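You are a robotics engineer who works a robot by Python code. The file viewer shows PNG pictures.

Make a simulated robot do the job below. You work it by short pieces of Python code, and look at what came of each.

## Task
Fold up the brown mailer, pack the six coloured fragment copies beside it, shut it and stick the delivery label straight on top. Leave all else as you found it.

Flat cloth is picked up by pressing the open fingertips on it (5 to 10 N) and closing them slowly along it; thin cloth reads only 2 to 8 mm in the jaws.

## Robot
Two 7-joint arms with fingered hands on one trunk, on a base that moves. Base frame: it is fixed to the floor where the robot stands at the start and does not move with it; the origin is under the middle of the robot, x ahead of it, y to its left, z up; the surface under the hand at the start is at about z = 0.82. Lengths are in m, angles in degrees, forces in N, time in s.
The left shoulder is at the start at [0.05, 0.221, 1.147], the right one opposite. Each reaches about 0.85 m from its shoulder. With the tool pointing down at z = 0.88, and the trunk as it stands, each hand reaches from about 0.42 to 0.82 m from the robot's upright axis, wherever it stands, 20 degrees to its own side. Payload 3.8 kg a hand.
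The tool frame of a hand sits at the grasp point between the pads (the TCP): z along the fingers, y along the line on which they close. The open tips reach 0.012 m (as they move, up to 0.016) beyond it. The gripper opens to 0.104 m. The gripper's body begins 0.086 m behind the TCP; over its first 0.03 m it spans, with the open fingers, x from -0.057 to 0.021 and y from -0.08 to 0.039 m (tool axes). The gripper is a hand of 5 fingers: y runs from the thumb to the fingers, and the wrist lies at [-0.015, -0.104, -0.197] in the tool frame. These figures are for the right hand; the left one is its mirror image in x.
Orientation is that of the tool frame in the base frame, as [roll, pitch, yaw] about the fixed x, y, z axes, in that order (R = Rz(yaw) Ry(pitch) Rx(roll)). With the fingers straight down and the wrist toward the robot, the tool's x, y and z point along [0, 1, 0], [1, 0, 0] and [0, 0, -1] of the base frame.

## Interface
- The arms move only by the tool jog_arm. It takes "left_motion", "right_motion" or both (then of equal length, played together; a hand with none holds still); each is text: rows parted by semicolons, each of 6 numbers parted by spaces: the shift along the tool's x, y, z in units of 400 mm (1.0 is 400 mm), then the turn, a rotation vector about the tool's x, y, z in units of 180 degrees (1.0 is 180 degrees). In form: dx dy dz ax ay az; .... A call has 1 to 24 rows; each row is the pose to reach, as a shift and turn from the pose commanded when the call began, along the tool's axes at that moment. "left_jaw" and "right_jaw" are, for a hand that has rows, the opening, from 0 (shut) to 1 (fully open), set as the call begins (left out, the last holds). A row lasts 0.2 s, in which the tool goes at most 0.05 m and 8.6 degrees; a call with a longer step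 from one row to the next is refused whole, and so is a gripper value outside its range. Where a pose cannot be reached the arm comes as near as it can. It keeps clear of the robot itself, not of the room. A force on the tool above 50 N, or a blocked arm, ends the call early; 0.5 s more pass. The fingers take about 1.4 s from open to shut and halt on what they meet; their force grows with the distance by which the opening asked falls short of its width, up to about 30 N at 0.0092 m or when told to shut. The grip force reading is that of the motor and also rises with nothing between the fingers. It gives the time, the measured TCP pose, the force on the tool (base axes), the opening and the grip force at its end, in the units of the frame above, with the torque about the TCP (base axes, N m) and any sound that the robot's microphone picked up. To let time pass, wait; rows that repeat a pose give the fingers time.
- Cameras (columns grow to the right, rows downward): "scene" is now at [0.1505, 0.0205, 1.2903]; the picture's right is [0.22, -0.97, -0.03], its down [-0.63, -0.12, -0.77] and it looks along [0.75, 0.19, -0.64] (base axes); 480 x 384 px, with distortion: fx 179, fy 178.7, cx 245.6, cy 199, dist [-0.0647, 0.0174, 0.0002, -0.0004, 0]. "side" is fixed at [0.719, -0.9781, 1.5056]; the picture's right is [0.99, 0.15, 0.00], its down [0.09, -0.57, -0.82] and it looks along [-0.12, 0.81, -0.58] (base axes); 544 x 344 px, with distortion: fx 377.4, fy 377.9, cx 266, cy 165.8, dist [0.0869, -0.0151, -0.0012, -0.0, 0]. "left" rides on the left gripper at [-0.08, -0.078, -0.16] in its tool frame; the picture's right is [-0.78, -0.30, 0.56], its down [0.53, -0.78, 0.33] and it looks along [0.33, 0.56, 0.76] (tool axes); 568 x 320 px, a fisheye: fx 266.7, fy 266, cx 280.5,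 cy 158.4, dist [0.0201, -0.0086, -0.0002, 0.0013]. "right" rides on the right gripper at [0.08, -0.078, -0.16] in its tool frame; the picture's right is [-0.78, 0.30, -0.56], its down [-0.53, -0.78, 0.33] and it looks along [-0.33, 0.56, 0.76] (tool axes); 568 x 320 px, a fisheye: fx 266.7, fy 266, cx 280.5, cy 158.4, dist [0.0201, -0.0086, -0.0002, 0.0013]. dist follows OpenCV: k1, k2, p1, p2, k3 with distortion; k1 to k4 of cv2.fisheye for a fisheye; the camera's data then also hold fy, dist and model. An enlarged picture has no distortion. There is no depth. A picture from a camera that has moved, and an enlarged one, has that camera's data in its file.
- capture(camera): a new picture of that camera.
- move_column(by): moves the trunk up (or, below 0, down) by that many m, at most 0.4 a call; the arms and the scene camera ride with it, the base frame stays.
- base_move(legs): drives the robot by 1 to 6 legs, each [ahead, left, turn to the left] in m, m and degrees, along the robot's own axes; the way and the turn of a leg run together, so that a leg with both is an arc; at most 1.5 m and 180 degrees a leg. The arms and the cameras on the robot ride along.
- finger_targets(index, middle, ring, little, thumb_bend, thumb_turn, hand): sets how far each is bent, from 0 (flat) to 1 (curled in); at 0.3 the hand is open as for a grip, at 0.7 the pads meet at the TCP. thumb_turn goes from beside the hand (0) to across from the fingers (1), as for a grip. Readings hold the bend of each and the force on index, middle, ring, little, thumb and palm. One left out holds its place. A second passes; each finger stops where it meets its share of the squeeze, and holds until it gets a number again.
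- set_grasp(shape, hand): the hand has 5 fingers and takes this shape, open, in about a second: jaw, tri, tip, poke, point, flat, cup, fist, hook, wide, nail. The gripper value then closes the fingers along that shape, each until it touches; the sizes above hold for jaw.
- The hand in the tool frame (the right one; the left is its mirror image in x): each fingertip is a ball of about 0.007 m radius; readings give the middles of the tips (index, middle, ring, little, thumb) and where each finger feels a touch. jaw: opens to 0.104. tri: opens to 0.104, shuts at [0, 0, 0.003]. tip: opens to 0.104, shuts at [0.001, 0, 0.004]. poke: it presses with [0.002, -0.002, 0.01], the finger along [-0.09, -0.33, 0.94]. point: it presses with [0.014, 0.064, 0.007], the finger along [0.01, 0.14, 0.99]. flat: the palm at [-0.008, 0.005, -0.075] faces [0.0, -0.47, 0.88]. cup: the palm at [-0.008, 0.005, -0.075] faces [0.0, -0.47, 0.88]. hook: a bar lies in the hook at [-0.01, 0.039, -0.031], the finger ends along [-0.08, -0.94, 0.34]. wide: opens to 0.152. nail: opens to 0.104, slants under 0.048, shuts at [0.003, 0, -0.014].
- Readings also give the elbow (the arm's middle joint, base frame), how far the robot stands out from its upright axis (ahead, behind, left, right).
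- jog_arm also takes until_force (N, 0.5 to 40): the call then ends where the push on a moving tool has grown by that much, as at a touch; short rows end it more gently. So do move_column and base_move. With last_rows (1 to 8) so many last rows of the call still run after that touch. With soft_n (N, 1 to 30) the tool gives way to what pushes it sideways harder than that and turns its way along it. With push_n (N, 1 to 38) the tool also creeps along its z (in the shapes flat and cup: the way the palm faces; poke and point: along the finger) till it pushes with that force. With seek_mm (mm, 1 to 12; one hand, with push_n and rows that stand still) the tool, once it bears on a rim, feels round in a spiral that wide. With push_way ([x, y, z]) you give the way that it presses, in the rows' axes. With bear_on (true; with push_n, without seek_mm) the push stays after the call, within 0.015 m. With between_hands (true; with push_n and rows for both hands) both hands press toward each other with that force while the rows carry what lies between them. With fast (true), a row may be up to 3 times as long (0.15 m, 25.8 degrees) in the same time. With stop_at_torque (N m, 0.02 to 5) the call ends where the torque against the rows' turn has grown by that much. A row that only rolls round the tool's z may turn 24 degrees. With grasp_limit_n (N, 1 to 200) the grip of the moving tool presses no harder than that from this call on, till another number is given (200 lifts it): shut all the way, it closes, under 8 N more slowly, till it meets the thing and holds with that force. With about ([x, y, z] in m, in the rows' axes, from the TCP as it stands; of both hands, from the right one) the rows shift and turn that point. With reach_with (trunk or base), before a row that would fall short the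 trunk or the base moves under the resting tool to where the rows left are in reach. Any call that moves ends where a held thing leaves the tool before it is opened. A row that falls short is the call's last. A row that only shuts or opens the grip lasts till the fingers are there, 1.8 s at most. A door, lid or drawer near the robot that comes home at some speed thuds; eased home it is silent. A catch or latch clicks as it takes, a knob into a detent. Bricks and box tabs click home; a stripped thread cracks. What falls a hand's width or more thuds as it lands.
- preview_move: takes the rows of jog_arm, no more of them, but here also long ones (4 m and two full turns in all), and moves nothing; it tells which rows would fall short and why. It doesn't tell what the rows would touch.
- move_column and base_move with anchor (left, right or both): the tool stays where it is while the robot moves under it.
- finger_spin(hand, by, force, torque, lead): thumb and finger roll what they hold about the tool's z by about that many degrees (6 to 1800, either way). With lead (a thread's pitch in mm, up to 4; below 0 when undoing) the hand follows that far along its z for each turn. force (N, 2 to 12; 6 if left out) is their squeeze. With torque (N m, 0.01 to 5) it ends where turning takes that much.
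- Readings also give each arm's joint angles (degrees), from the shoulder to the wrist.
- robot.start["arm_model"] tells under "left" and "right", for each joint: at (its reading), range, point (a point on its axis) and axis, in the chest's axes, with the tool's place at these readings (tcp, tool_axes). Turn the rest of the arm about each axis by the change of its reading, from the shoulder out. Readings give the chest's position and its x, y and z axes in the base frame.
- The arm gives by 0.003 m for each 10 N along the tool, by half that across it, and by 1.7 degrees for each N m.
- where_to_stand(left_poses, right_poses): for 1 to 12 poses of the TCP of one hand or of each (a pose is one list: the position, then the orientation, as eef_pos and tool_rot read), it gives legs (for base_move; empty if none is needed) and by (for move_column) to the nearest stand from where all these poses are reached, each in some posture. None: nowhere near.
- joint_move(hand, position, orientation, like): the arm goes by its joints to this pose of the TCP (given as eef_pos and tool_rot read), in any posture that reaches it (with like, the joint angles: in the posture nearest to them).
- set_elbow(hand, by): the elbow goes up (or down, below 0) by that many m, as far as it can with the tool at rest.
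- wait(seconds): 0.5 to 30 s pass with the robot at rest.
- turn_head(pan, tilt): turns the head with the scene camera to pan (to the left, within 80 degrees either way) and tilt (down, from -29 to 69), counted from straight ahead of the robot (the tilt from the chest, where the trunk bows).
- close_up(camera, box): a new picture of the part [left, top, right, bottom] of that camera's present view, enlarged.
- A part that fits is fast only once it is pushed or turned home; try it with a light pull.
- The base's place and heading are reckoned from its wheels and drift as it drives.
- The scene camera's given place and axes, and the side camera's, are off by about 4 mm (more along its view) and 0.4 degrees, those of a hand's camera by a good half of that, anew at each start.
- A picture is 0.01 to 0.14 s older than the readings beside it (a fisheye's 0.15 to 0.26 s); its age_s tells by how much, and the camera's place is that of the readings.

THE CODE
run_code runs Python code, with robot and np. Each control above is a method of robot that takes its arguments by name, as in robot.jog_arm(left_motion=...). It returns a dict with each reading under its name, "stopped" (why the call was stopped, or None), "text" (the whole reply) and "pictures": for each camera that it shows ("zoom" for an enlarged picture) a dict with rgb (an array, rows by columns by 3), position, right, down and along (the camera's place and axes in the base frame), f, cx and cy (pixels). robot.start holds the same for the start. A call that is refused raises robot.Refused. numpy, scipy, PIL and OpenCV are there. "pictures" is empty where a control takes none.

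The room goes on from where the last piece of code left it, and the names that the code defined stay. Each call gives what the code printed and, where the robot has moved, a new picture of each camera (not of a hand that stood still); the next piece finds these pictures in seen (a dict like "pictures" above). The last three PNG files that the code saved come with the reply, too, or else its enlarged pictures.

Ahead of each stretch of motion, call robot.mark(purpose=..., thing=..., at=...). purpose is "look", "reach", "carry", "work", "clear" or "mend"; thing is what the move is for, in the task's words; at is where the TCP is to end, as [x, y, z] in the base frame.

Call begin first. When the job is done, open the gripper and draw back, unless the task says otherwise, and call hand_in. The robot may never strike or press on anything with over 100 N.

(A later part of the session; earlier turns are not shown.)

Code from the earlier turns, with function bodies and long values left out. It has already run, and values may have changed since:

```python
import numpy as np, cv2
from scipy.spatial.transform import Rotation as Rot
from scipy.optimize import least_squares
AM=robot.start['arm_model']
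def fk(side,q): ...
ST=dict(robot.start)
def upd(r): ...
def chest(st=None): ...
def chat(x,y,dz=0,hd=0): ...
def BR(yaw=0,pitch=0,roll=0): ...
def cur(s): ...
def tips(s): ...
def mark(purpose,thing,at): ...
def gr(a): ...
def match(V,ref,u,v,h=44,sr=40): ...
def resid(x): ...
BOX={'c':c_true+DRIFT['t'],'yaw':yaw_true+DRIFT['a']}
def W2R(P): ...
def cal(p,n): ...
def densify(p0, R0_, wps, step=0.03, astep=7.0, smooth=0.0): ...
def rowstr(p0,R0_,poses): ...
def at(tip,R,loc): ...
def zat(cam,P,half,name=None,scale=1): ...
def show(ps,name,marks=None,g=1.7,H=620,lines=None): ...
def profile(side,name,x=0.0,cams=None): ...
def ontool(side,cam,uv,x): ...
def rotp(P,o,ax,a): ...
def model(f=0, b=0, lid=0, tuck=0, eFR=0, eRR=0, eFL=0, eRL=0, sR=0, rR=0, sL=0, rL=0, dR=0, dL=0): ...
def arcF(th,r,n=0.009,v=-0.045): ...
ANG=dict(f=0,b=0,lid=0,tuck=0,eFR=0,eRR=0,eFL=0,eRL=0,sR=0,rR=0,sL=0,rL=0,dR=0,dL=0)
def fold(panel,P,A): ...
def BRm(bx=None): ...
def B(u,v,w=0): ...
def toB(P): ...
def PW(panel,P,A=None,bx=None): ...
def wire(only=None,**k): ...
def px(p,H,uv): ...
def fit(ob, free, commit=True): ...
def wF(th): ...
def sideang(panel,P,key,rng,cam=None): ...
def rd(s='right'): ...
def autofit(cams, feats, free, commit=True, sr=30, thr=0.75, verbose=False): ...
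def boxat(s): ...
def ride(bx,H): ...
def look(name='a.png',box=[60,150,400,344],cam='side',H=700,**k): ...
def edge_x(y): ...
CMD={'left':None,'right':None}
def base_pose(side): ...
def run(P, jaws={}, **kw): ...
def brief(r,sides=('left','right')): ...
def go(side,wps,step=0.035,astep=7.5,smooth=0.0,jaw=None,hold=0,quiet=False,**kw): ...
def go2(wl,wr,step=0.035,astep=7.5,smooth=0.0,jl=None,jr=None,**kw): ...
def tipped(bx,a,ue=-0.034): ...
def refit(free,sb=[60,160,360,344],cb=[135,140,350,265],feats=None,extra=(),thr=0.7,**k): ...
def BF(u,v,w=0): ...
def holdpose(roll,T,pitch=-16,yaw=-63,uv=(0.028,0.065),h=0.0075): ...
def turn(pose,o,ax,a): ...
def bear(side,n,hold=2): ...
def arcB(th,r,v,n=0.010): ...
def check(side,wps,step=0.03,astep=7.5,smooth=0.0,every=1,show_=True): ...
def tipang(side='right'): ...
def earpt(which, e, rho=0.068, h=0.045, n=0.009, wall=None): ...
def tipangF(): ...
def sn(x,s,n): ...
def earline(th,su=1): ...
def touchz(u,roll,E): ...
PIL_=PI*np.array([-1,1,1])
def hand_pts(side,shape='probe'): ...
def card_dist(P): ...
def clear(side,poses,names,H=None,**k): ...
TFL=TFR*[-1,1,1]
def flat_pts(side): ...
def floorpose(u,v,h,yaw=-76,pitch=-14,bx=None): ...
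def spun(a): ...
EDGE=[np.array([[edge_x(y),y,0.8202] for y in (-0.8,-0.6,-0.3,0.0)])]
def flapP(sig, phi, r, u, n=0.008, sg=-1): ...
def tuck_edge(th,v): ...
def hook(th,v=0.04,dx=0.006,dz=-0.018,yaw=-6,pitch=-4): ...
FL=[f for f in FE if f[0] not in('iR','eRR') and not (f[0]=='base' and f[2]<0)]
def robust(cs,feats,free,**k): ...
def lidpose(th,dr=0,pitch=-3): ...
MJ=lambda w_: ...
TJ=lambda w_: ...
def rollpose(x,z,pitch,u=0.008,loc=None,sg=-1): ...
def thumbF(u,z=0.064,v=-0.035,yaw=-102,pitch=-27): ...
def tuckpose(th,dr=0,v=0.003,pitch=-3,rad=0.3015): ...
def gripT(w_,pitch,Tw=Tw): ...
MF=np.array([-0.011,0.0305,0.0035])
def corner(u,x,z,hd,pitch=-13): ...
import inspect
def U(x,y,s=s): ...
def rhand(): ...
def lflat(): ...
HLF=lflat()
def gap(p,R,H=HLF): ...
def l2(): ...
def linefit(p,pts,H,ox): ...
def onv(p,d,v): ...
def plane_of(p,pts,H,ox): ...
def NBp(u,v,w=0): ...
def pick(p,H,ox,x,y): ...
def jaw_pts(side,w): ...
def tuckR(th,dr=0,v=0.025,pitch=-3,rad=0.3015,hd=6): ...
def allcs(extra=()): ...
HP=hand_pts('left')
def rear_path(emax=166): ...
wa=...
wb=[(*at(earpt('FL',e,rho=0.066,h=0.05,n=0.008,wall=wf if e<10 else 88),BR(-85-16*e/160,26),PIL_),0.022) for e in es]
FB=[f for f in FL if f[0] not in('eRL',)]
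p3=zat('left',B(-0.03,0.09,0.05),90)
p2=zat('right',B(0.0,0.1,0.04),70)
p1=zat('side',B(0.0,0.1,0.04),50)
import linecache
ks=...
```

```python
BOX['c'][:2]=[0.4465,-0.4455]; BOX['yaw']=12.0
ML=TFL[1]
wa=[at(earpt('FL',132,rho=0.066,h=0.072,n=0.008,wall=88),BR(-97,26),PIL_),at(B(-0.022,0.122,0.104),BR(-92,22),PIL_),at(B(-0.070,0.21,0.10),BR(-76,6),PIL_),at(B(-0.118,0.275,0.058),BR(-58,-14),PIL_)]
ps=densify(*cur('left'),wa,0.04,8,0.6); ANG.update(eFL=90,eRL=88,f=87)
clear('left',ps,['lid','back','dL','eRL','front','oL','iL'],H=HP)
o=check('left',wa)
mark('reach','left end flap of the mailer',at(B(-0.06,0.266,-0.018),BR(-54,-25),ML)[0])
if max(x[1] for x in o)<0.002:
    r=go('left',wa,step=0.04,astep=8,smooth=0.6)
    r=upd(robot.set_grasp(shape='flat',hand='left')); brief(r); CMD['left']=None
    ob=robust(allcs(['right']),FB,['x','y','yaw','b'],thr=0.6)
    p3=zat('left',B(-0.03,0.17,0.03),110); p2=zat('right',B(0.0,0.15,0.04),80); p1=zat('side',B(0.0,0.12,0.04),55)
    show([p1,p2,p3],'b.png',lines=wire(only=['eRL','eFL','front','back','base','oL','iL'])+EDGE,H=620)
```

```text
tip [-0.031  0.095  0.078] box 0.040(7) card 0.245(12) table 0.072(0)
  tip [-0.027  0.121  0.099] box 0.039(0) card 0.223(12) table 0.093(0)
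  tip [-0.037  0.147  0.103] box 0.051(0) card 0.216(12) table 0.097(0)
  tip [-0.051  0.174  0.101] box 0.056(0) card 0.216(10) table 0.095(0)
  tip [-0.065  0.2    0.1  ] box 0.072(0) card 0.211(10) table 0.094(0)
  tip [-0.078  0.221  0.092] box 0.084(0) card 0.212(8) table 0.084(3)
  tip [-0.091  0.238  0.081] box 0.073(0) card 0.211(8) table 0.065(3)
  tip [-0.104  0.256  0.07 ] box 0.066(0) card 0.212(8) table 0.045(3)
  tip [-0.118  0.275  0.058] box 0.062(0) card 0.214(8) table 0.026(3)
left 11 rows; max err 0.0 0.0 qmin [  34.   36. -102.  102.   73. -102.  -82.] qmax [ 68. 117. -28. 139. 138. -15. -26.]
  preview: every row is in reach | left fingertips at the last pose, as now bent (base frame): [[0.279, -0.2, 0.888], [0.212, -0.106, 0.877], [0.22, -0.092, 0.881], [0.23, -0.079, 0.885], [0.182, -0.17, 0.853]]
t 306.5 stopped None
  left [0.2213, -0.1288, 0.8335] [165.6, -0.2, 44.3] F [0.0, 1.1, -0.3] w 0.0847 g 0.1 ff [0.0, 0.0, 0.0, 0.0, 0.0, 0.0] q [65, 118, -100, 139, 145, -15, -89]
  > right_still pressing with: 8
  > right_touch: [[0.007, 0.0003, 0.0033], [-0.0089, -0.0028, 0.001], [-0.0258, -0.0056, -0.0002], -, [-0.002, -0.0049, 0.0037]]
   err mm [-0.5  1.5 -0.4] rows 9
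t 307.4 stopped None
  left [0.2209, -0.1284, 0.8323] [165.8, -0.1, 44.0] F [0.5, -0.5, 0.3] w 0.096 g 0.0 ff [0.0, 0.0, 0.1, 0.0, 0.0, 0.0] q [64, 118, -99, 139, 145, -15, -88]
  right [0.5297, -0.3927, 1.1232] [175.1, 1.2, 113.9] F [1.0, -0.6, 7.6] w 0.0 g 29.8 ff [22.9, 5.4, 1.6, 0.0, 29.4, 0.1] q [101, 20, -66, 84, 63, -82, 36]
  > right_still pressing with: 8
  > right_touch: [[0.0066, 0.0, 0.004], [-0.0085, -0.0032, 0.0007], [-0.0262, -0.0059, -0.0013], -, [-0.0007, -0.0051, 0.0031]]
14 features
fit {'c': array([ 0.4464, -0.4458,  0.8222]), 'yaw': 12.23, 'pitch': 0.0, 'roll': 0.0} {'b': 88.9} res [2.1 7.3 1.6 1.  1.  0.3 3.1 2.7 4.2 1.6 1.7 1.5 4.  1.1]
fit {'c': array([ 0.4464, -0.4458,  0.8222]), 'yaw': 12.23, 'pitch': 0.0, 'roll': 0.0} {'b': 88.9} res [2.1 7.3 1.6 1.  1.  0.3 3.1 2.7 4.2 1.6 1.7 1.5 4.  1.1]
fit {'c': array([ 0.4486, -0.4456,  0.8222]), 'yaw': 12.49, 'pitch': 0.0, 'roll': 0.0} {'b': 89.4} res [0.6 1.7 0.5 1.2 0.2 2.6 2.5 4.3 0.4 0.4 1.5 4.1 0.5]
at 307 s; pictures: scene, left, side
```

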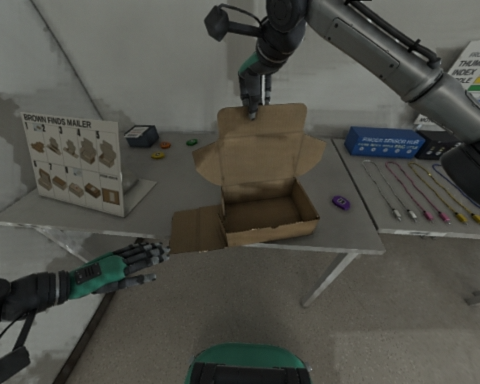

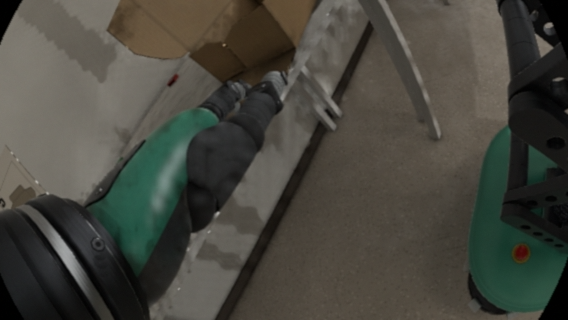

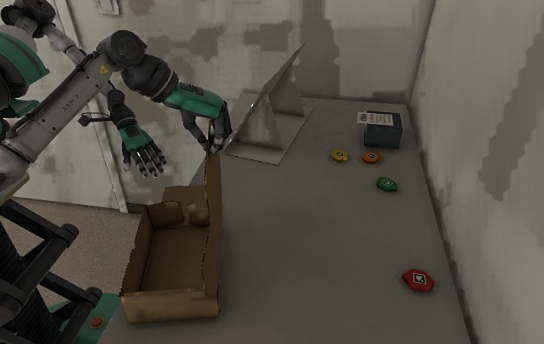

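```python
p2=zat('right',B(0.0,0.13,0.04),62); p1=zat('side',B(0.0,0.12,0.04),50)
show([p1,p2],'a.png',lines=wire(only=['eRL','eFL','front','back','base','oL','iL'])+EDGE,H=620)
print('edge u',[round(float(toB([edge_x(B(-0.05,v)[1]),B(-0.05,v)[1],0.82])[0]),4) for v in(0.30,0.27,0.13)])
sg_=[0,8,16,26,38,50,62,74,86,94]
lift=[at(flapP(s,0,np.interp(s,[0,40,90],[0.050,0.056,0.062]),np.interp(s,[0,12,74],[-0.060,-0.055,0.004]),sg=1),BR(np.interp(s,[0,12,74],[-56,-60,-88]),np.interp(s,[0,30,90],[-25,-25,-16])),ML) for s in sg_]
und=[at(B(-0.104,0.285,0.005),BR(-57,-22),ML),at(B(-0.096,0.283,-0.019),BR(-56,-25),ML),at(B(-0.060,0.268,-0.019),BR(-56,-25),ML)]
bend=[at(flapP(94,f,0.064,0.008,sg=1),BR(-88,np.interp(f,[0,50],[-16,-10])),ML) for f in (12,24,36,46)]
for p_,R_ in und+lift[:3]: print(np.round([toB(p_+R_@t) for t in TFL],3).tolist())
clear('left',und+lift+bend,['lid','dL','back'],H=HLF)
o=check('left',und+lift+bend)
print(np.round([x[0] for x in o[::3]])); print(np.round([x[3][3] for x in o[::3]],2))
```

```text
edge u [-0.0191, -0.0264, -0.0604]
[[-0.129, 0.283, 0.002], [-0.104, 0.285, 0.005], [-0.091, 0.305, 0.007], [-0.087, 0.339, 0.006], [-0.179, 0.304, 0.012]]
[[-0.121, 0.28, -0.022], [-0.096, 0.283, -0.019], [-0.083, 0.303, -0.018], [-0.08, 0.337, -0.02], [-0.171, 0.301, -0.015]]
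[[-0.085, 0.265, -0.022], [-0.06, 0.268, -0.019], [-0.047, 0.288, -0.018], [-0.044, 0.322, -0.02], [-0.135, 0.286, -0.015]]
[[-0.085, 0.265, -0.011], [-0.06, 0.268, -0.008], [-0.047, 0.288, -0.007], [-0.044, 0.322, -0.009], [-0.135, 0.286, -0.004]]
[[-0.082, 0.267, 0.008], [-0.057, 0.269, 0.012], [-0.043, 0.288, 0.013], [-0.038, 0.322, 0.011], [-0.131, 0.29, 0.015]]
[[-0.077, 0.267, 0.028], [-0.051, 0.267, 0.031], [-0.036, 0.286, 0.032], [-0.03, 0.319, 0.031], [-0.124, 0.293, 0.035]]
  tip [-0.129  0.283  0.002] box 0.238(1) card 0.205(26) table -0.004(0)
  tip [-0.121  0.28  -0.022] box 0.232(1) card 0.200(26) table -0.028(0)
  tip [-0.085  0.265 -0.022] box 0.195(1) card 0.181(25) table -0.028(0)
  tip [-0.085  0.265 -0.011] box 0.195(1) card 0.181(25) table -0.017(0)
  tip [-0.082  0.267  0.008] box 0.193(1) card 0.176(25) table 0.002(0)
  tip [-0.077  0.267  0.028] box 0.181(2) card 0.171(10) table 0.022(0)
  tip [-0.067  0.263  0.052] box 0.159(2) card 0.166(10) table 0.046(0)
  tip [-0.055  0.252  0.08 ] box 0.130(2) card 0.161(11) table 0.074(0)
  tip [-0.043  0.236  0.104] box 0.100(2) card 0.154(11) table 0.098(0)
  tip [-0.031  0.214  0.124] box 0.072(2) card 0.147(12) table 0.118(0)
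  tip [-0.019  0.189  0.139] box 0.040(3) card 0.136(12) table 0.133(0)
  tip [-0.019  0.159  0.148] box 0.031(3) card 0.147(13) table 0.142(0)
  tip [-0.019  0.138  0.15 ] box 0.031(3) card 0.153(13) table 0.144(0)
  tip [-0.015  0.123  0.151] box 0.028(3) card 0.157(13) table 0.145(0)
  tip [-0.015  0.11   0.148] box 0.028(3) card 0.163(13) table 0.142(0)
  tip [-0.015  0.097  0.142] box 0.028(3) card 0.168(13) table 0.136(0)
  tip [-0.015  0.088  0.135] box 0.028(3) card 0.173(13) table 0.129(0)
left 16 rows; max err 0.0211 3.0 qmin [  80.   63. -145.  108.  132.  -47. -121.] qmax [ 115.  117. -116.  135.  162.  -14.  -55.]
  preview: left hand would fall short: row 3, 4, 5 (row 3: joint 3, 5 at its end (1 is at the shoulder); short by 0.008 m and 1.0 degrees; another posture of the arm reaches the last pose; with reach_with the robot looks for a place from which the rows are in reach) | left fingertips at the last pose, as now bent (base frame): [[0.416, -0.366, 0.96], [0.44, -0.37, 0.955], [0.459, -0.356, 0.958], [0.473, -0.326
[[  80.  116. -119.  135.  150.  -15. -101.]
 [ 104.  112. -145.  125.  162.  -16. -117.]
 [ 104.  106. -136.  122.  157.  -25. -106.]
 [ 105.   96. -120.  116.  144.  -39.  -84.]
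 [ 110.   79. -116.  108.  142.  -47.  -75.]
 [ 115.   63. -119.  109.  132.  -38.  -55.]]
[[-0.12  0.08  1.17]
 [-0.11  0.09  1.12]
 [-0.08  0.1   1.12]
 [-0.02  0.1   1.13]
 [ 0.07  0.09  1.15]
 [ 0.13  0.06  1.18]]
at 307 s; pictures: scene, side, a.png
```

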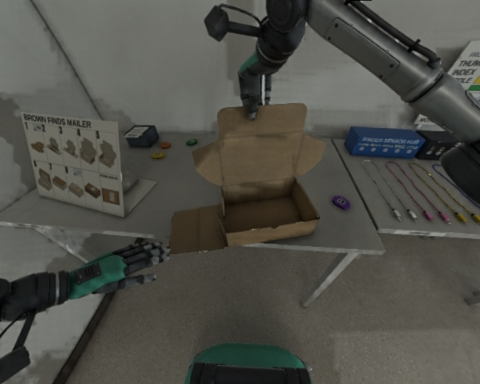

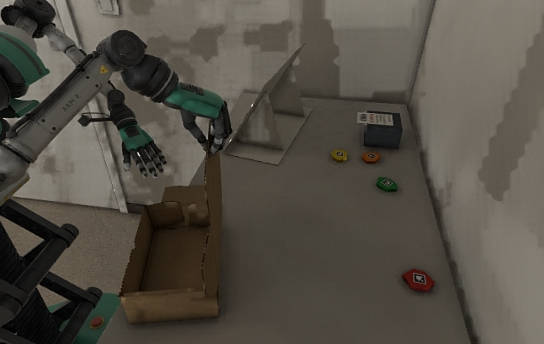

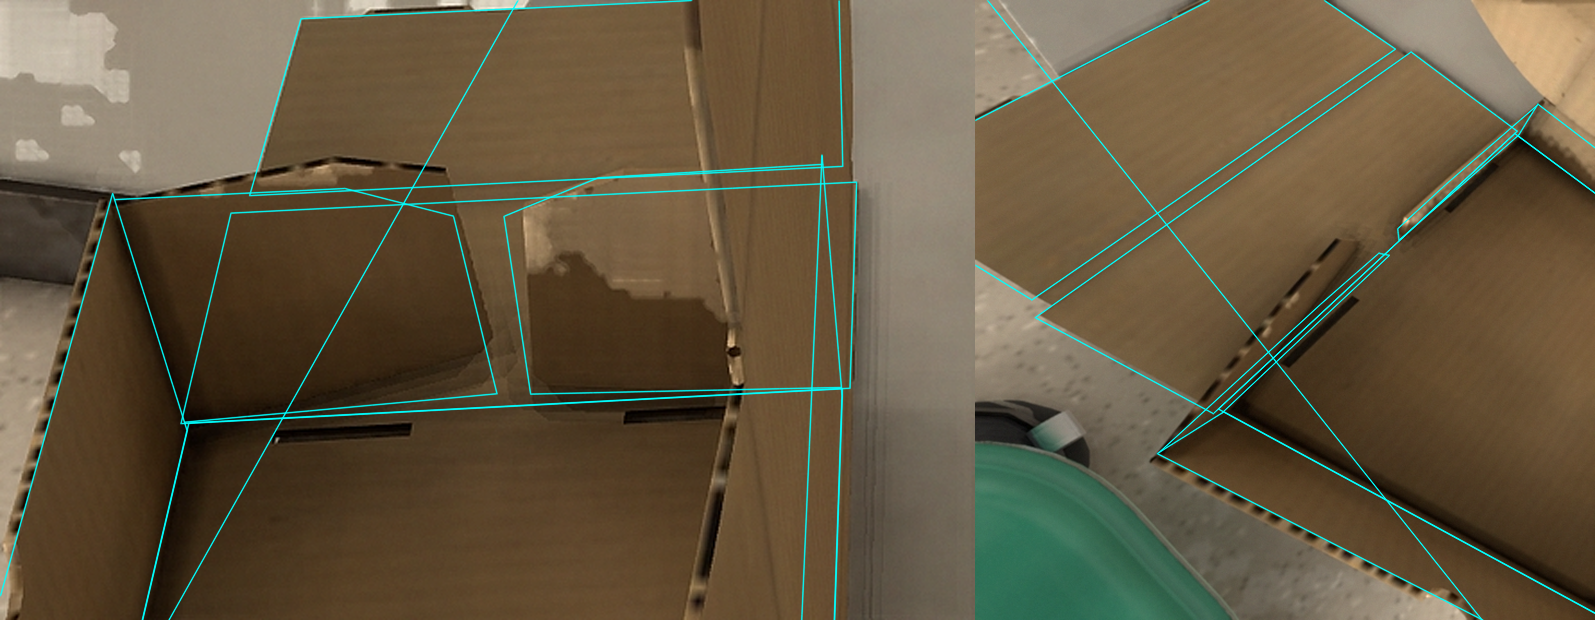

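```python
ANG.update(eFL=78,eRL=90,f=86)
def flap_path(h0,p0=-25,u0=-0.064):
    lift=[at(flapP(s,0,np.interp(s,[0,40,90],[0.054,0.058,0.062]),np.interp(s,[0,12,74],[u0,u0+0.005,0.004]),sg=1),BR(np.interp(s,[0,12,74],[h0,h0-2,-88]),np.interp(s,[0,30,90],[p0,p0,-16])),ML) for s in sg_]
    und=[at(B(-0.108,0.284,0.008),BR((h0-58)/2-2,(p0-14)/2-2),ML),at(B(-0.104,0.280,-0.019),BR(h0,p0),ML),at(B(u0,0.272,-0.019),BR(h0,p0),ML)]
    return und,lift
for h0,p0 in ((-66,-25),(-72,-25),(-78,-25),(-72,-20)):
    und,lift=flap_path(h0,p0); print(h0,p0)
    o=check('left',und+lift+bend); print(np.round([x[3][3] for x in o[::4]],2).tolist())
print(AM['left']['range'])
```

```text
-66 -25
left 16 rows; max err 0.0151 2.2 qmin [  78.   62. -145.  108.  135.  -47. -122.] qmax [ 118.  115. -116.  133.  162.  -19.  -57.]
  preview: left hand would fall short: row 4, 5 (row 4: joint 3, 5 at its end (1 is at the shoulder); short by 0.026 m and 1.0 degrees; another posture of the arm reaches the last pose; with reach_with the robot looks for a place from which the rows are in reach) | left fingertips at the last pose, as now bent (base frame): [[0.416, -0.366, 0.96], [0.44, -0.37, 0.955], [0.459, -0.356, 0.958], [0.473, -0.326, 0
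[[-0.11, 0.09, 1.17], [-0.07, 0.1, 1.12], [-0.03, 0.1, 1.13], [0.07, 0.09, 1.16]]
-72 -25
left 16 rows; max err 0.014 2.1 qmin [  77.   61. -145.  108.  139.  -47. -122.] qmax [ 123.  114. -115.  132.  162.  -20.  -60.]
  preview: left hand would fall short: row 4, 5 (row 4: joint 3, 5 at its end (1 is at the shoulder); short by 0.022 m and 1.0 degrees; another posture of the arm reaches the last pose; with reach_with the robot looks for a place from which the rows are in reach) | left fingertips at the last pose, as now bent (base frame): [[0.416, -0.366, 0.96], [0.44, -0.37, 0.955], [0.459, -0.356, 0.958], [0.473, -0.326, 0
[[-0.11, 0.09, 1.17], [-0.05, 0.1, 1.12], [-0.02, 0.1, 1.13], [0.07, 0.09, 1.16]]
-78 -25
left 16 rows; max err 0.0169 2.7 qmin [  76.   59. -145.  107.  142.  -48. -122.] qmax [ 126.  113. -113.  131.  162.  -22.  -63.]
  preview: left hand would fall short: row 4, 5, 6 (row 4: joint 3, 5 at its end (1 is at the shoulder); short by 0.02 m and 2.0 degrees; another posture of the arm reaches the last pose; with reach_with the robot looks for a place from which the rows are in reach) | left fingertips at the last pose, as now bent (base frame): [[0.416, -0.366, 0.96], [0.44, -0.37, 0.955], [0.459, -0.356, 0.958], [0.473, -0.326,
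[[-0.11, 0.09, 1.17], [-0.03, 0.1, 1.12], [-0.01, 0.1, 1.13], [0.07, 0.09, 1.17]]
-72 -20
left 15 rows; max err 0.0 0.0 qmin [  75.   63. -142.  108.  132.  -48. -120.] qmax [ 115.  113. -113.  132.  162.  -20.  -55.]
  preview: every row is in reach | left fingertips at the last pose, as now bent (base frame): [[0.416, -0.366, 0.96], [0.44, -0.37, 0.955], [0.459, -0.356, 0.958], [0.473, -0.326, 0.964], [0.377, -0.331, 0.974]]
[[-0.11, 0.09, 1.17], [-0.04, 0.1, 1.13], [-0.01, 0.1, 1.14], [0.08, 0.09, 1.16]]
[[-66.0, 170.0], [-23.0, 147.0], [-147.0, 147.0], [2.0, 144.0], [-164.0, 164.0], [-115.0, 115.0], [-172.0, 172.0]]
at 307 s; pictures: scene, side
```

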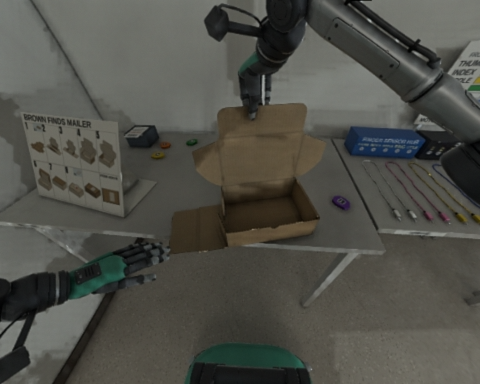

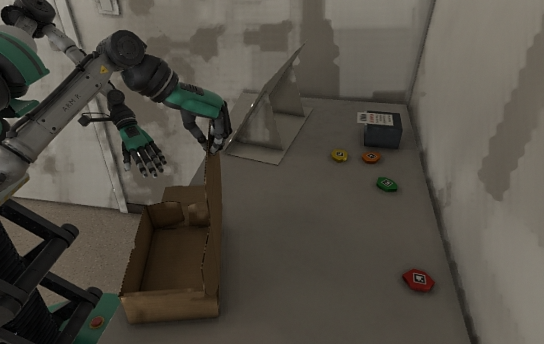

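```python
def ik_el(side,p,R,q0,ez):
    cp,cR=chest(); pl=cR.T@(np.array(p)-cp); Rl=cR.T@R; lo,hi=np.array(AM[side]['range']).T
    def f(q):
        a,b,pp,_=fk(side,q); e=(pp@cR.T+cp)[3]
        return np.r_[(a-pl)*100,Rot.from_matrix(b@Rl.T).as_rotvec()*30,(e[2]-ez)*3,(q-q0)*0.0003]
    s=least_squares(f,np.clip(q0,lo+2.1,hi-2.1),bounds=(lo+2,hi-2),max_nfev=100)
    a,b,pp,_=fk(side,s.x); return s.x,np.linalg.norm(a-pl),(pp@cR.T+cp)[3]
q=np.array(ST['left_joint angles'],float); print(ST['left_elbow'])
for ez in (1.18,1.14,1.10,1.06,1.02,0.98):
    q,e,el=ik_el('left',*cur('left'),q,ez); print(ez,np.round(q),round(e,4),np.round(el,3))
und,lift=flap_path(-68,-25)
for q0 in (np.array(ST['left_joint angles'],float),):
  for ez in (1.15,1.10,1.05,1.0,0.95):
    q0,e,el=ik_el('left',*und[2],q0,ez); print('under',ez,np.round(q0),round(e,4),np.round(el,3))
```

```text
[-0.1112, 0.0839, 1.2055]
1.18 [  78.  119. -110.  139.  128.  -19.  -74.] 0.0 [-0.132  0.078  1.18 ]
1.14 [  95.  123. -122.  139.  112.  -27.  -62.] 0.0 [-0.159  0.067  1.14 ]
1.1 [ 108.  129. -131.  139.  103.  -35.  -57.] 0.0 [-0.18  0.05  1.1 ]
1.06 [ 119.  136. -136.  139.   97.  -44.  -55.] 0.0 [-0.194  0.028  1.06 ]
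1.02 [ 127.  143. -139.  139.   91.  -53.  -54.] 0.0 [-0.201 -0.     1.02 ]
0.98 [ 129.  145. -140.  139.   90.  -55.  -54.] 0.0 [-0.201 -0.008  1.01 ]
under 1.15 [ 107.  102. -145.  115.  162.  -28. -117.] 0.0183 [-0.059  0.099  1.118]
under 1.1 [ 107.  102. -145.  115.  162.  -28. -117.] 0.0183 [-0.059  0.099  1.118]
under 1.05 [ 107.  102. -145.  115.  162.  -28. -117.] 0.0183 [-0.059  0.099  1.118]
under 1.0 [ 107.  102. -145.  115.  162.  -28. -117.] 0.0183 [-0.059  0.099  1.118]
under 0.95 [ 107.  102. -145.  115.  162.  -28. -117.] 0.0183 [-0.059  0.099  1.118]
at 307 s; pictures: none, as the robot has not moved
```

```python
und,lift=flap_path(-72,-20,-0.065)
und=[at(B(-0.108,0.288,0.006),BR(-67,-19),ML),at(B(-0.104,0.284,-0.022),BR(-72,-20),ML),at(B(-0.065,0.275,-0.022),BR(-72,-20),ML)]
lift=[at(flapP(s,0,np.interp(s,[0,40,90],[0.056,0.058,0.062]),np.interp(s,[0,12,74],[-0.065,-0.058,0.004]),sg=1),BR(np.interp(s,[0,12,74],[-72,-74,-88]),np.interp(s,[0,16,40,90],[-20,-21,-23,-16])),ML) for s in sg_]
o=check('left',und+lift+bend)
t=robot.preview_move(left_motion=rowstr(*cur('left'),densify(*cur('left'),und+lift[:7],0.02,6)[:24]))['text']
if t.startswith('every row'):
    mark('work','left end wall of the mailer',lift[-1][0])
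    r=go('left',[(*q,0.025) for q in und]+lift[:7],step=0.02,astep=6,smooth=0.4); print(rd('right'))
    ANG.update(sL=62)
    p2=zat('right',B(0.0,0.15,0.06),75); p1=zat('side',B(0.0,0.14,0.06),60)
    show([p1,p2],'b.png',lines=wire(only=['front','back','base','oL','iL']),H=620)
```

```text
left 16 rows; max err 0.0 0.0 qmin [  75.   63. -141.  108.  133.  -48. -120.] qmax [ 116.  114. -112.  132.  162.  -20.  -56.]
  preview: every row is in reach | left fingertips at the last pose, as now bent (base frame): [[0.416, -0.366, 0.96], [0.44, -0.37, 0.955], [0.459, -0.356, 0.958], [0.473, -0.326, 0.964], [0.377, -0.331, 0.974]]
t 310.9 stopped None
  left [0.3603, -0.159, 0.8954] [159.9, 0.0, 17.1] F [-0.6, 1.7, 0.0] w 0.096 g 0.1 ff [0.0, 1.0, 0.0, 0.0, 0.0, 0.0] q [98, 87, -107, 110, 144, -48, -82]
  > left_touch: [-, [0.0067, 0.1128, -0.017], -, -, -]
  > right_still pressing with: 8
  > right_touch: [[0.0075, -0.0005, 0.0038], [-0.01, -0.0031, 0.0009], [-0.0268, -0.0058, 0.0004], -, [-0.0008, -0.0051, 0.0039]]
   err mm [2.2 1.7 0.1] rows 15
(310.9, [22.9, 4.9, 1.9, 0.0, 29.0, 0.0], [0.4, -0.3, 6.9], [0.08, 0.01, -0.94])
at 311 s; pictures: scene, left, side, b.png
```

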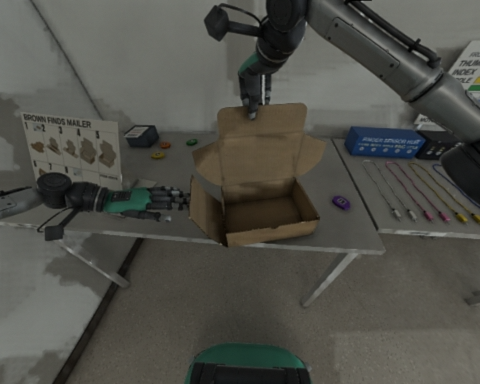

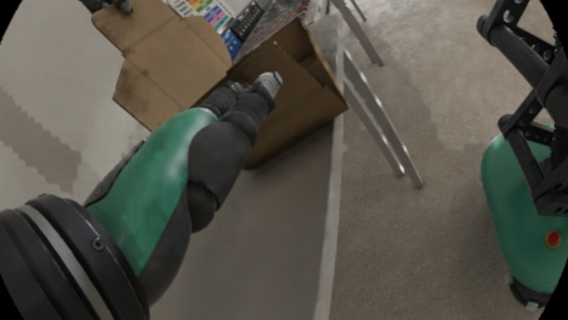

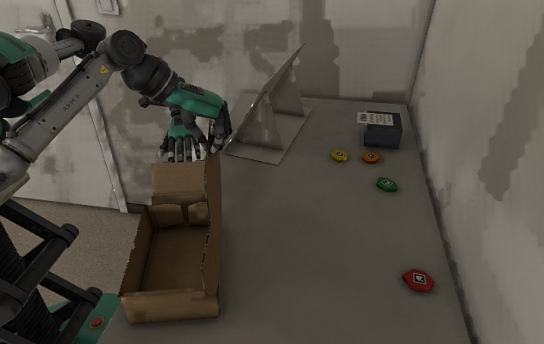

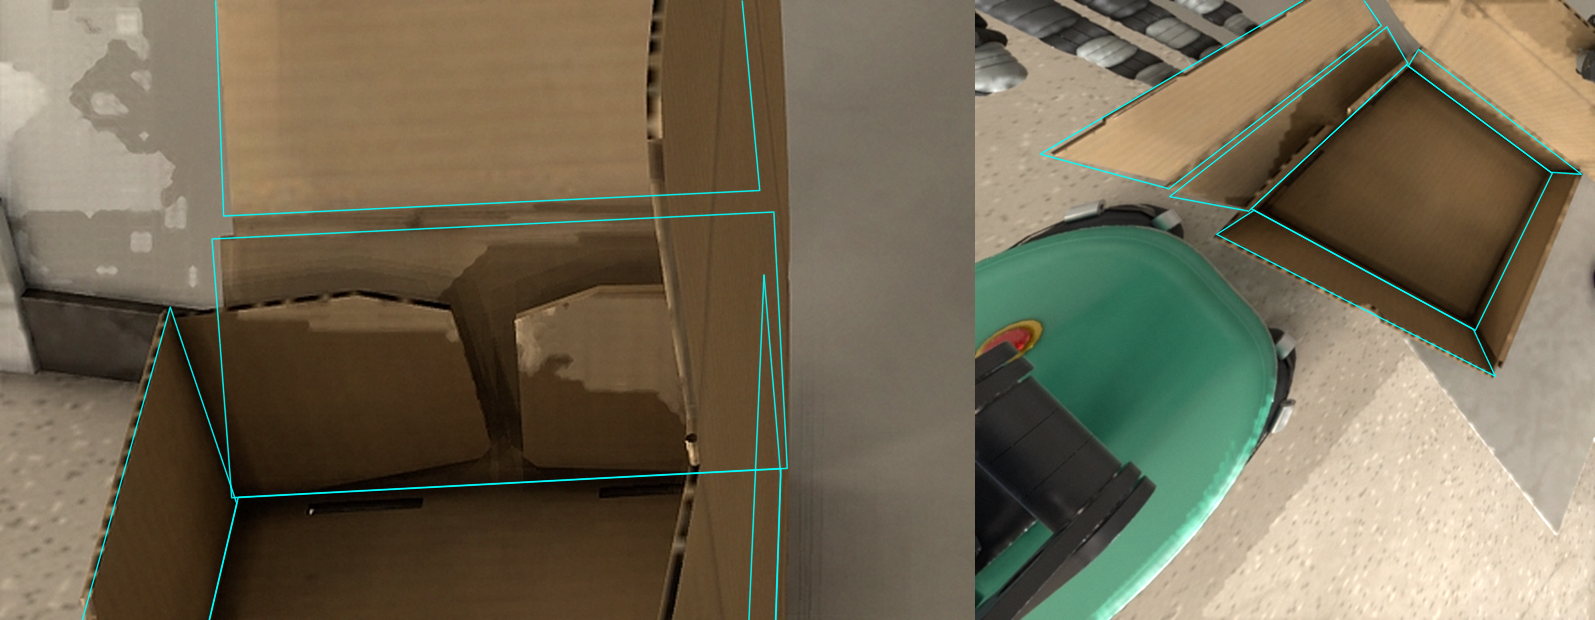

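```python
mark('work','left end wall of the mailer and its roll',bend[-1][0])
r=go('left',lift[7:]+bend,step=0.016,astep=6); print(rd('right'))
ANG.update(sL=94,rL=46,eRL=100,eFL=100)
p2=zat('right',B(0.0,0.11,0.08),75); p1=zat('side',B(0.0,0.11,0.08),60); p3=zat('scene',B(0,0.11,0.08),42)
show([p1,p2,p3],'a.png',lines=wire(only=['front','back','base','oL','iL']),H=560)
print(np.round(toB(tips('left')),3),ST['left_elbow'])
```

```text
t 313.2 stopped None
  left [0.4022, -0.2772, 0.9186] [169.6, 0.4, 14.6] F [0.1, 0.9, 1.5] w 0.096 g 0.1 ff [0.0, 1.6, 0.0, 0.0, 0.1, 0.1] q [111, 64, -114, 110, 129, -40, -53]
  > left_touch: [-, [0.0117, 0.1091, -0.0156], -, -, -]
  > right_still pressing with: 8
  > right_touch: [[0.0074, -0.0008, 0.0042], [-0.0101, -0.0031, 0.0007], [-0.0269, -0.006, -0.0001], -, [-0.0012, -0.0049, 0.0034]]
   err mm [-1.8 -2.5 -0.4] rows 9
(313.2, [22.9, 4.9, 2.0, 0.0, 29.0, 0.1], [0.7, -0.6, 7.2], [0.08, 0.01, -0.94])
[[-0.018  0.085  0.139]
 [ 0.007  0.074  0.134]
 [ 0.029  0.084  0.137]
 [ 0.049  0.11   0.146]
 [-0.048  0.125  0.153]] [0.1371, 0.0602, 1.1692]
at 313 s; pictures: scene, left, side
```

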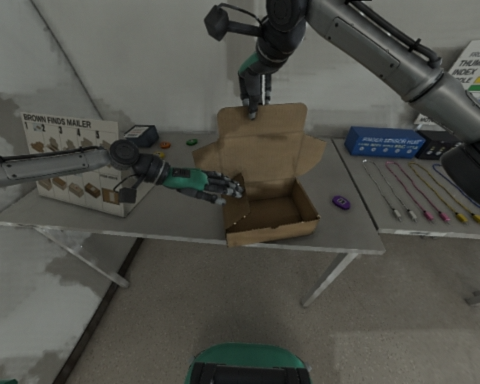

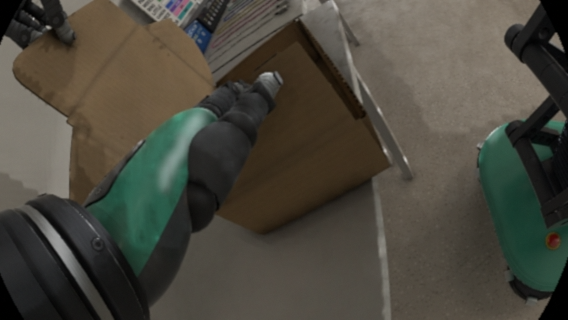

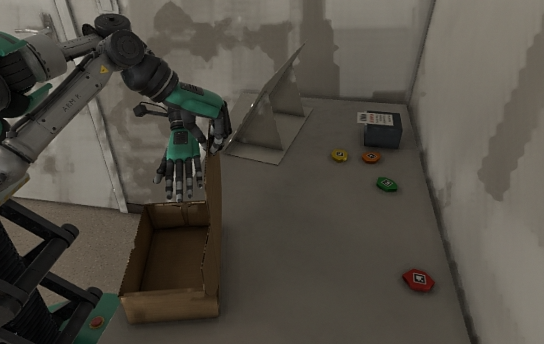

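View /workdir/runs/start0/a.png

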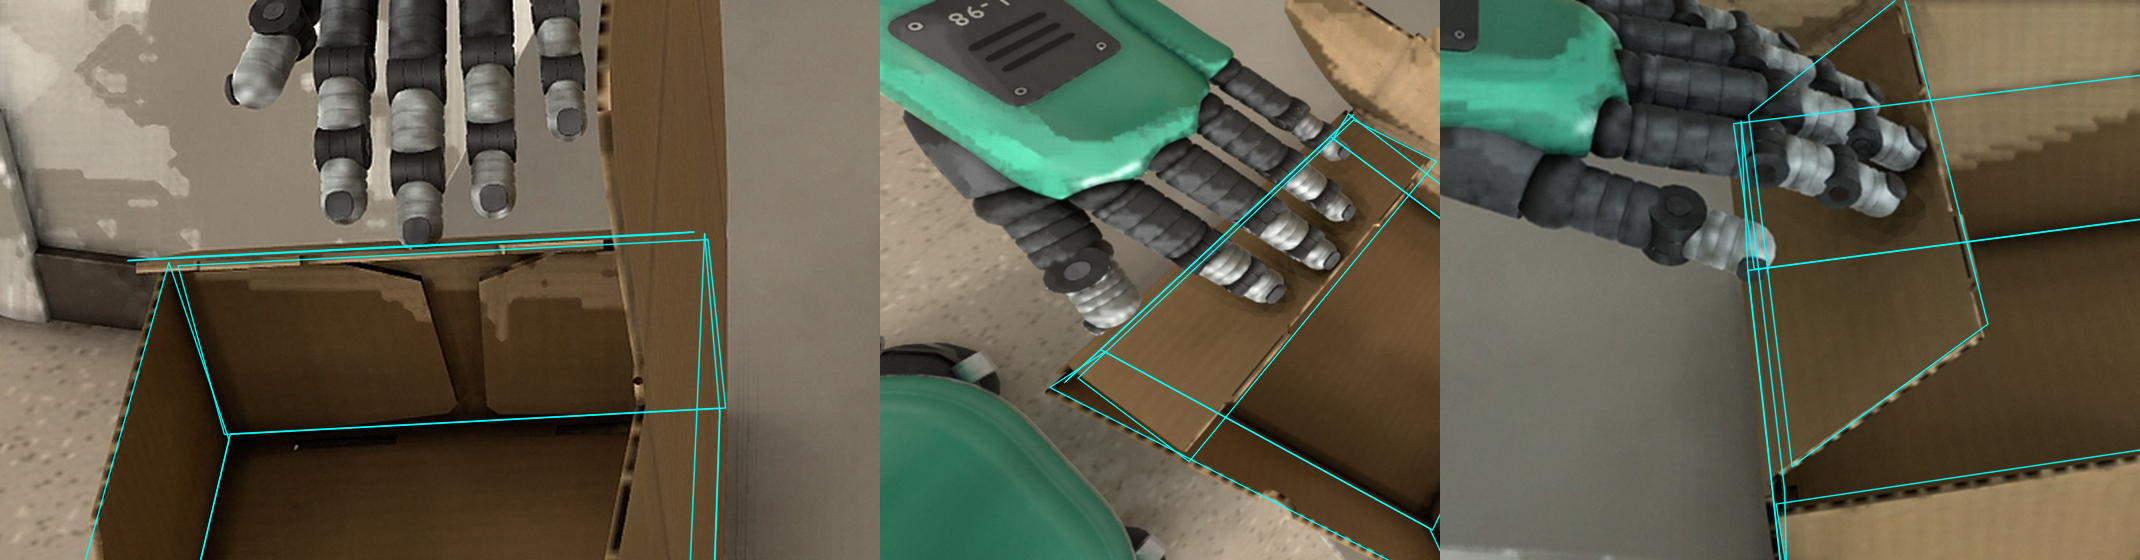

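```python
mir=np.array([-1,1,1]); UU=0.016
w0=[at(flapP(90,26,0.060,UU,sg=1),BR(-88,-16),ML)]
W1=[at(flapP(84,24,0.034,UU,sg=1),BR(-89,-24),MJ(0.085)*mir),at(flapP(88,30,0.042,UU,sg=1),BR(-89,-33),MJ(0.062)*mir),at(flapP(90,42,0.048,UU,sg=1),BR(-90,-42),MJ(0.046)*mir)]
def rp(x,z,pitch,u=UU): return rollpose(x,z,pitch,u=u,loc=MF*mir,sg=1)
A1=[rp(0.0355,0.1205,-41),rp(0.0375,0.1107,-38),rp(0.0445,0.0965,-31),rp(0.0478,0.080,-24)]
A2=[rp(0.0500,0.066,-22),rp(0.0512,0.055,-19),rp(0.0530,0.045,-14)]
clear('left',W1+A1+A2,['lid','dL','back'],H=jaw_pts('left',0.046))
o=check('left',w0+W1+A1+A2); print(np.round([x[0] for x in o[::2]]))
q=np.array(ST['left_joint angles'],float)
for ez in (1.12,1.07,1.02,0.97):
    q,e,el=ik_el('left',*cur('left'),q,ez); print(ez,np.round(q),round(e,4),np.round(el,3))
```

```text
tip [-0.001  0.151  0.115] box 0.023(11) card 0.131(14) table 0.087(4)
  tip [-0.001  0.124  0.125] box 0.022(11) card 0.127(14) table 0.088(4)
  tip [-0.001  0.1    0.13 ] box 0.021(11) card 0.120(14) table 0.085(4)
  tip [-0.001  0.094  0.12 ] box 0.021(11) card 0.123(14) table 0.076(4)
  tip [-0.001  0.092  0.11 ] box 0.021(11) card 0.127(14) table 0.069(4)
  tip [-0.001  0.085  0.096] box 0.019(12) card 0.141(14) table 0.061(4)
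  tip [-0.001  0.081  0.079] box 0.018(12) card 0.154(14) table 0.051(4)
  tip [-0.001  0.079  0.065] box 0.018(12) card 0.157(14) table 0.039(4)
  tip [-0.001  0.078  0.054] box 0.019(12) card 0.163(14) table 0.031(4)
  tip [-0.001  0.076  0.044] box 0.019(12) card 0.175(14) table 0.026(4)
left 9 rows; max err 0.0 0.0 qmin [  72.   52. -111.   99.  130.  -42.  -95.] qmax [107.  69. -82. 107. 162. -33. -59.]
  preview: every row is in reach | left fingertips at the last pose, as now bent (base frame): [[0.438, -0.428, 0.909], [0.463, -0.434, 0.907], [0.482, -0.421, 0.909], [0.498, -0.392, 0.915], [0.4, -0.393, 0.921]]
[[ 107.   69. -111.  107.  137.  -42.  -65.]
 [  95.   68. -102.  105.  155.  -38.  -83.]
 [  72.   62.  -82.  100.  162.  -38.  -95.]
 [  86.   59.  -95.  101.  144.  -34.  -76.]
 [  96.   52. -107.   99.  130.  -33.  -59.]]
1.12 [ 86.  66. -85. 109. 115. -48. -45.] 0.0 [0.126 0.064 1.12 ]
1.07 [ 63.  62. -58. 109. 105. -57. -41.] 0.0 [0.12  0.057 1.07 ]
1.02 [ 47.  55. -37. 109.  95. -67. -39.] 0.0 [0.115 0.038 1.02 ]
0.97 [ 37.  43. -22. 109.  86. -79. -39.] 0.0 [0.113 0.003 0.97 ]
at 313 s; pictures: scene, side
```

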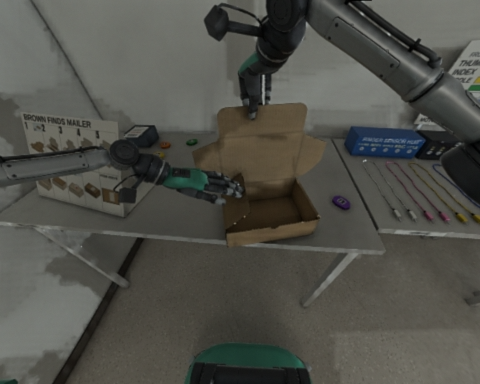

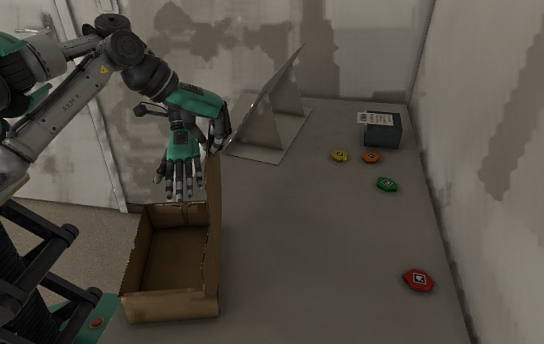

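```python
mark('work','left inner wall of the mailer',B(UU,0.125,0.035))
r=go('left',w0,step=0.012)
r=upd(robot.set_grasp(shape='jaw',hand='left')); brief(r,('left',)); CMD['left']=None
print(np.round(toB(tips('left')),3))
r=go('left',W1,step=0.012,astep=5,jaw=0.046/0.104,hold=1); print(np.round(toB(tips('left')),3), rd('right'))
ANG.update(sL=90,rL=42)
p2=zat('right',B(0.0,0.11,0.08),75); p1=zat('side',B(0.0,0.11,0.08),60); p3=zat('scene',B(0,0.11,0.08),42)
show([p1,p2,p3],'b.png',lines=wire(only=['front','back','base','oL','iL']),H=560)
```

```text
t 314.3 stopped None
  left [0.4065, -0.2466, 0.9201] [163.9, -0.6, 14.4] F [-0.6, 1.0, 0.8] w 0.096 g 0.0 ff [0.1, 0.6, 0.1, 0.1, 0.0, 0.1] q [106, 70, -110, 108, 137, -42, -66]
  > left_touch: [-, [0.0069, 0.1121, -0.0161], -, -, -]
  > right_still pressing with: 8
  > right_touch: [[0.0061, 0.0, 0.0038], [-0.0099, -0.0033, 0.0007], [-0.0256, -0.0059, 0.0], -, [-0.0009, -0.0043, 0.0038]]
   err mm [ 0.6 -0.9 -0.4] rows 3
t 315.2 stopped None
  left [0.4065, -0.2467, 0.92] [164.0, -0.5, 14.4] F [0.1, 1.9, 0.6] w 0.0998 g 0.1 ff [0.0, 0.7, 0.0, 0.0, 0.0, 0.0] q [106, 70, -110, 108, 136, -42, -65]
  > left_touch: [-, [0.0111, 0.0678, 0.0071], -, -, -]
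  > right_still pressing with: 8
  > right_touch: [[0.0065, 0.0, 0.0037], [-0.0102, -0.0029, 0.0005], [-0.026, -0.0063, 0.0], -, [-0.001, -0.0049, 0.0033]]
[[-0.003  0.145  0.112]
 [ 0.014  0.143  0.111]
 [ 0.032  0.143  0.117]
 [ 0.048  0.153  0.134]
 [-0.01   0.251  0.08 ]]
t 317.4 stopped None
  left [0.427, -0.3214, 0.935] [138.1, 0.4, 12.3] F [0.0, 1.8, 1.1] w 0.0467 g 0.0 ff [1.9, 0.0, 0.0, 0.0, 0.0, 0.0] q [74, 64, -82, 101, 164, -39, -95]
  > left_touch: [[-0.0105, 0.0334, 0.0123], -, -, -, -]
  > right_still pressing with: 8
  > right_touch: [[0.0063, 0.0002, 0.004], [-0.0107, -0.003, 0.0009], [-0.0259, -0.0065, -0.0001], -, [-0.0008, -0.0053, 0.0033]]
   err mm [0.6 0.9 0.2] rows 8
[[0.    0.101 0.131]
 [0.018 0.1   0.13 ]
 [0.034 0.103 0.133]
 [0.048 0.109 0.144]
 [0.006 0.147 0.089]] (317.4, [22.9, 4.8, 1.9, 0.0, 29.0, 0.0], [1.5, -1.9, 6.6], [0.08, 0.01, -0.94])
at 317 s; pictures: scene, left, side
```

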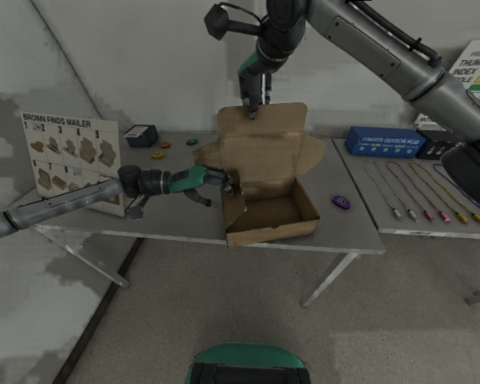

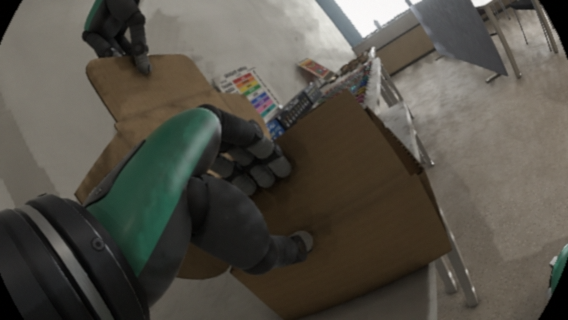

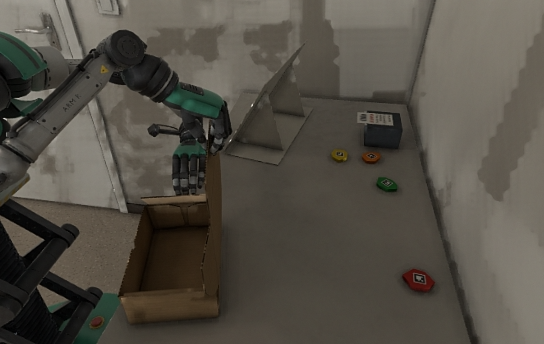

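```python
r=go('left',A1,step=0.008,astep=4,until_force=8); print(np.round(toB(tips('left')),3), rd('right'))
ANG.update(sL=90,rL=110)
p2=zat('right',B(0.0,0.11,0.07),70); p1=zat('side',B(0.0,0.11,0.06),55); p3=zat('left',B(-0.05,0.125,0.07),75)
show([p1,p2,p3],'a.png',lines=wire(only=['front','back','base','oL','iL']),H=560,g=2.0)
```

```text
t 319.6 stopped None
  left [0.4291, -0.3358, 0.8951] [156.0, 0.3, 12.6] F [1.8, 0.5, 3.0] w 0.0464 g 0.1 ff [0.0, 2.9, 0.0, 0.1, 0.1, 0.0] q [83, 58, -91, 101, 135, -36, -67]
  > left_touch: [-, [0.0145, 0.0285, 0.0123], -, -, -]
  > right_still pressing with: 8
  > right_touch: [[0.0068, 0.0005, 0.0034], [-0.0105, -0.003, 0.0012], [-0.0264, -0.0071, -0.0004], -, [0.0004, -0.0061, 0.0028]]
   err mm [-0.5  0.8  2.1] rows 6
[[-0.002  0.082  0.081]
 [ 0.016  0.084  0.081]
 [ 0.033  0.083  0.085]
 [ 0.047  0.086  0.097]
 [ 0.005  0.138  0.057]] (319.6, [22.4, 4.7, 2.4, 0.0, 28.7, 0.0], [0.8, 0.3, 7.1], [0.08, 0.01, -0.94])
at 320 s; pictures: scene, left, side, a.png
```

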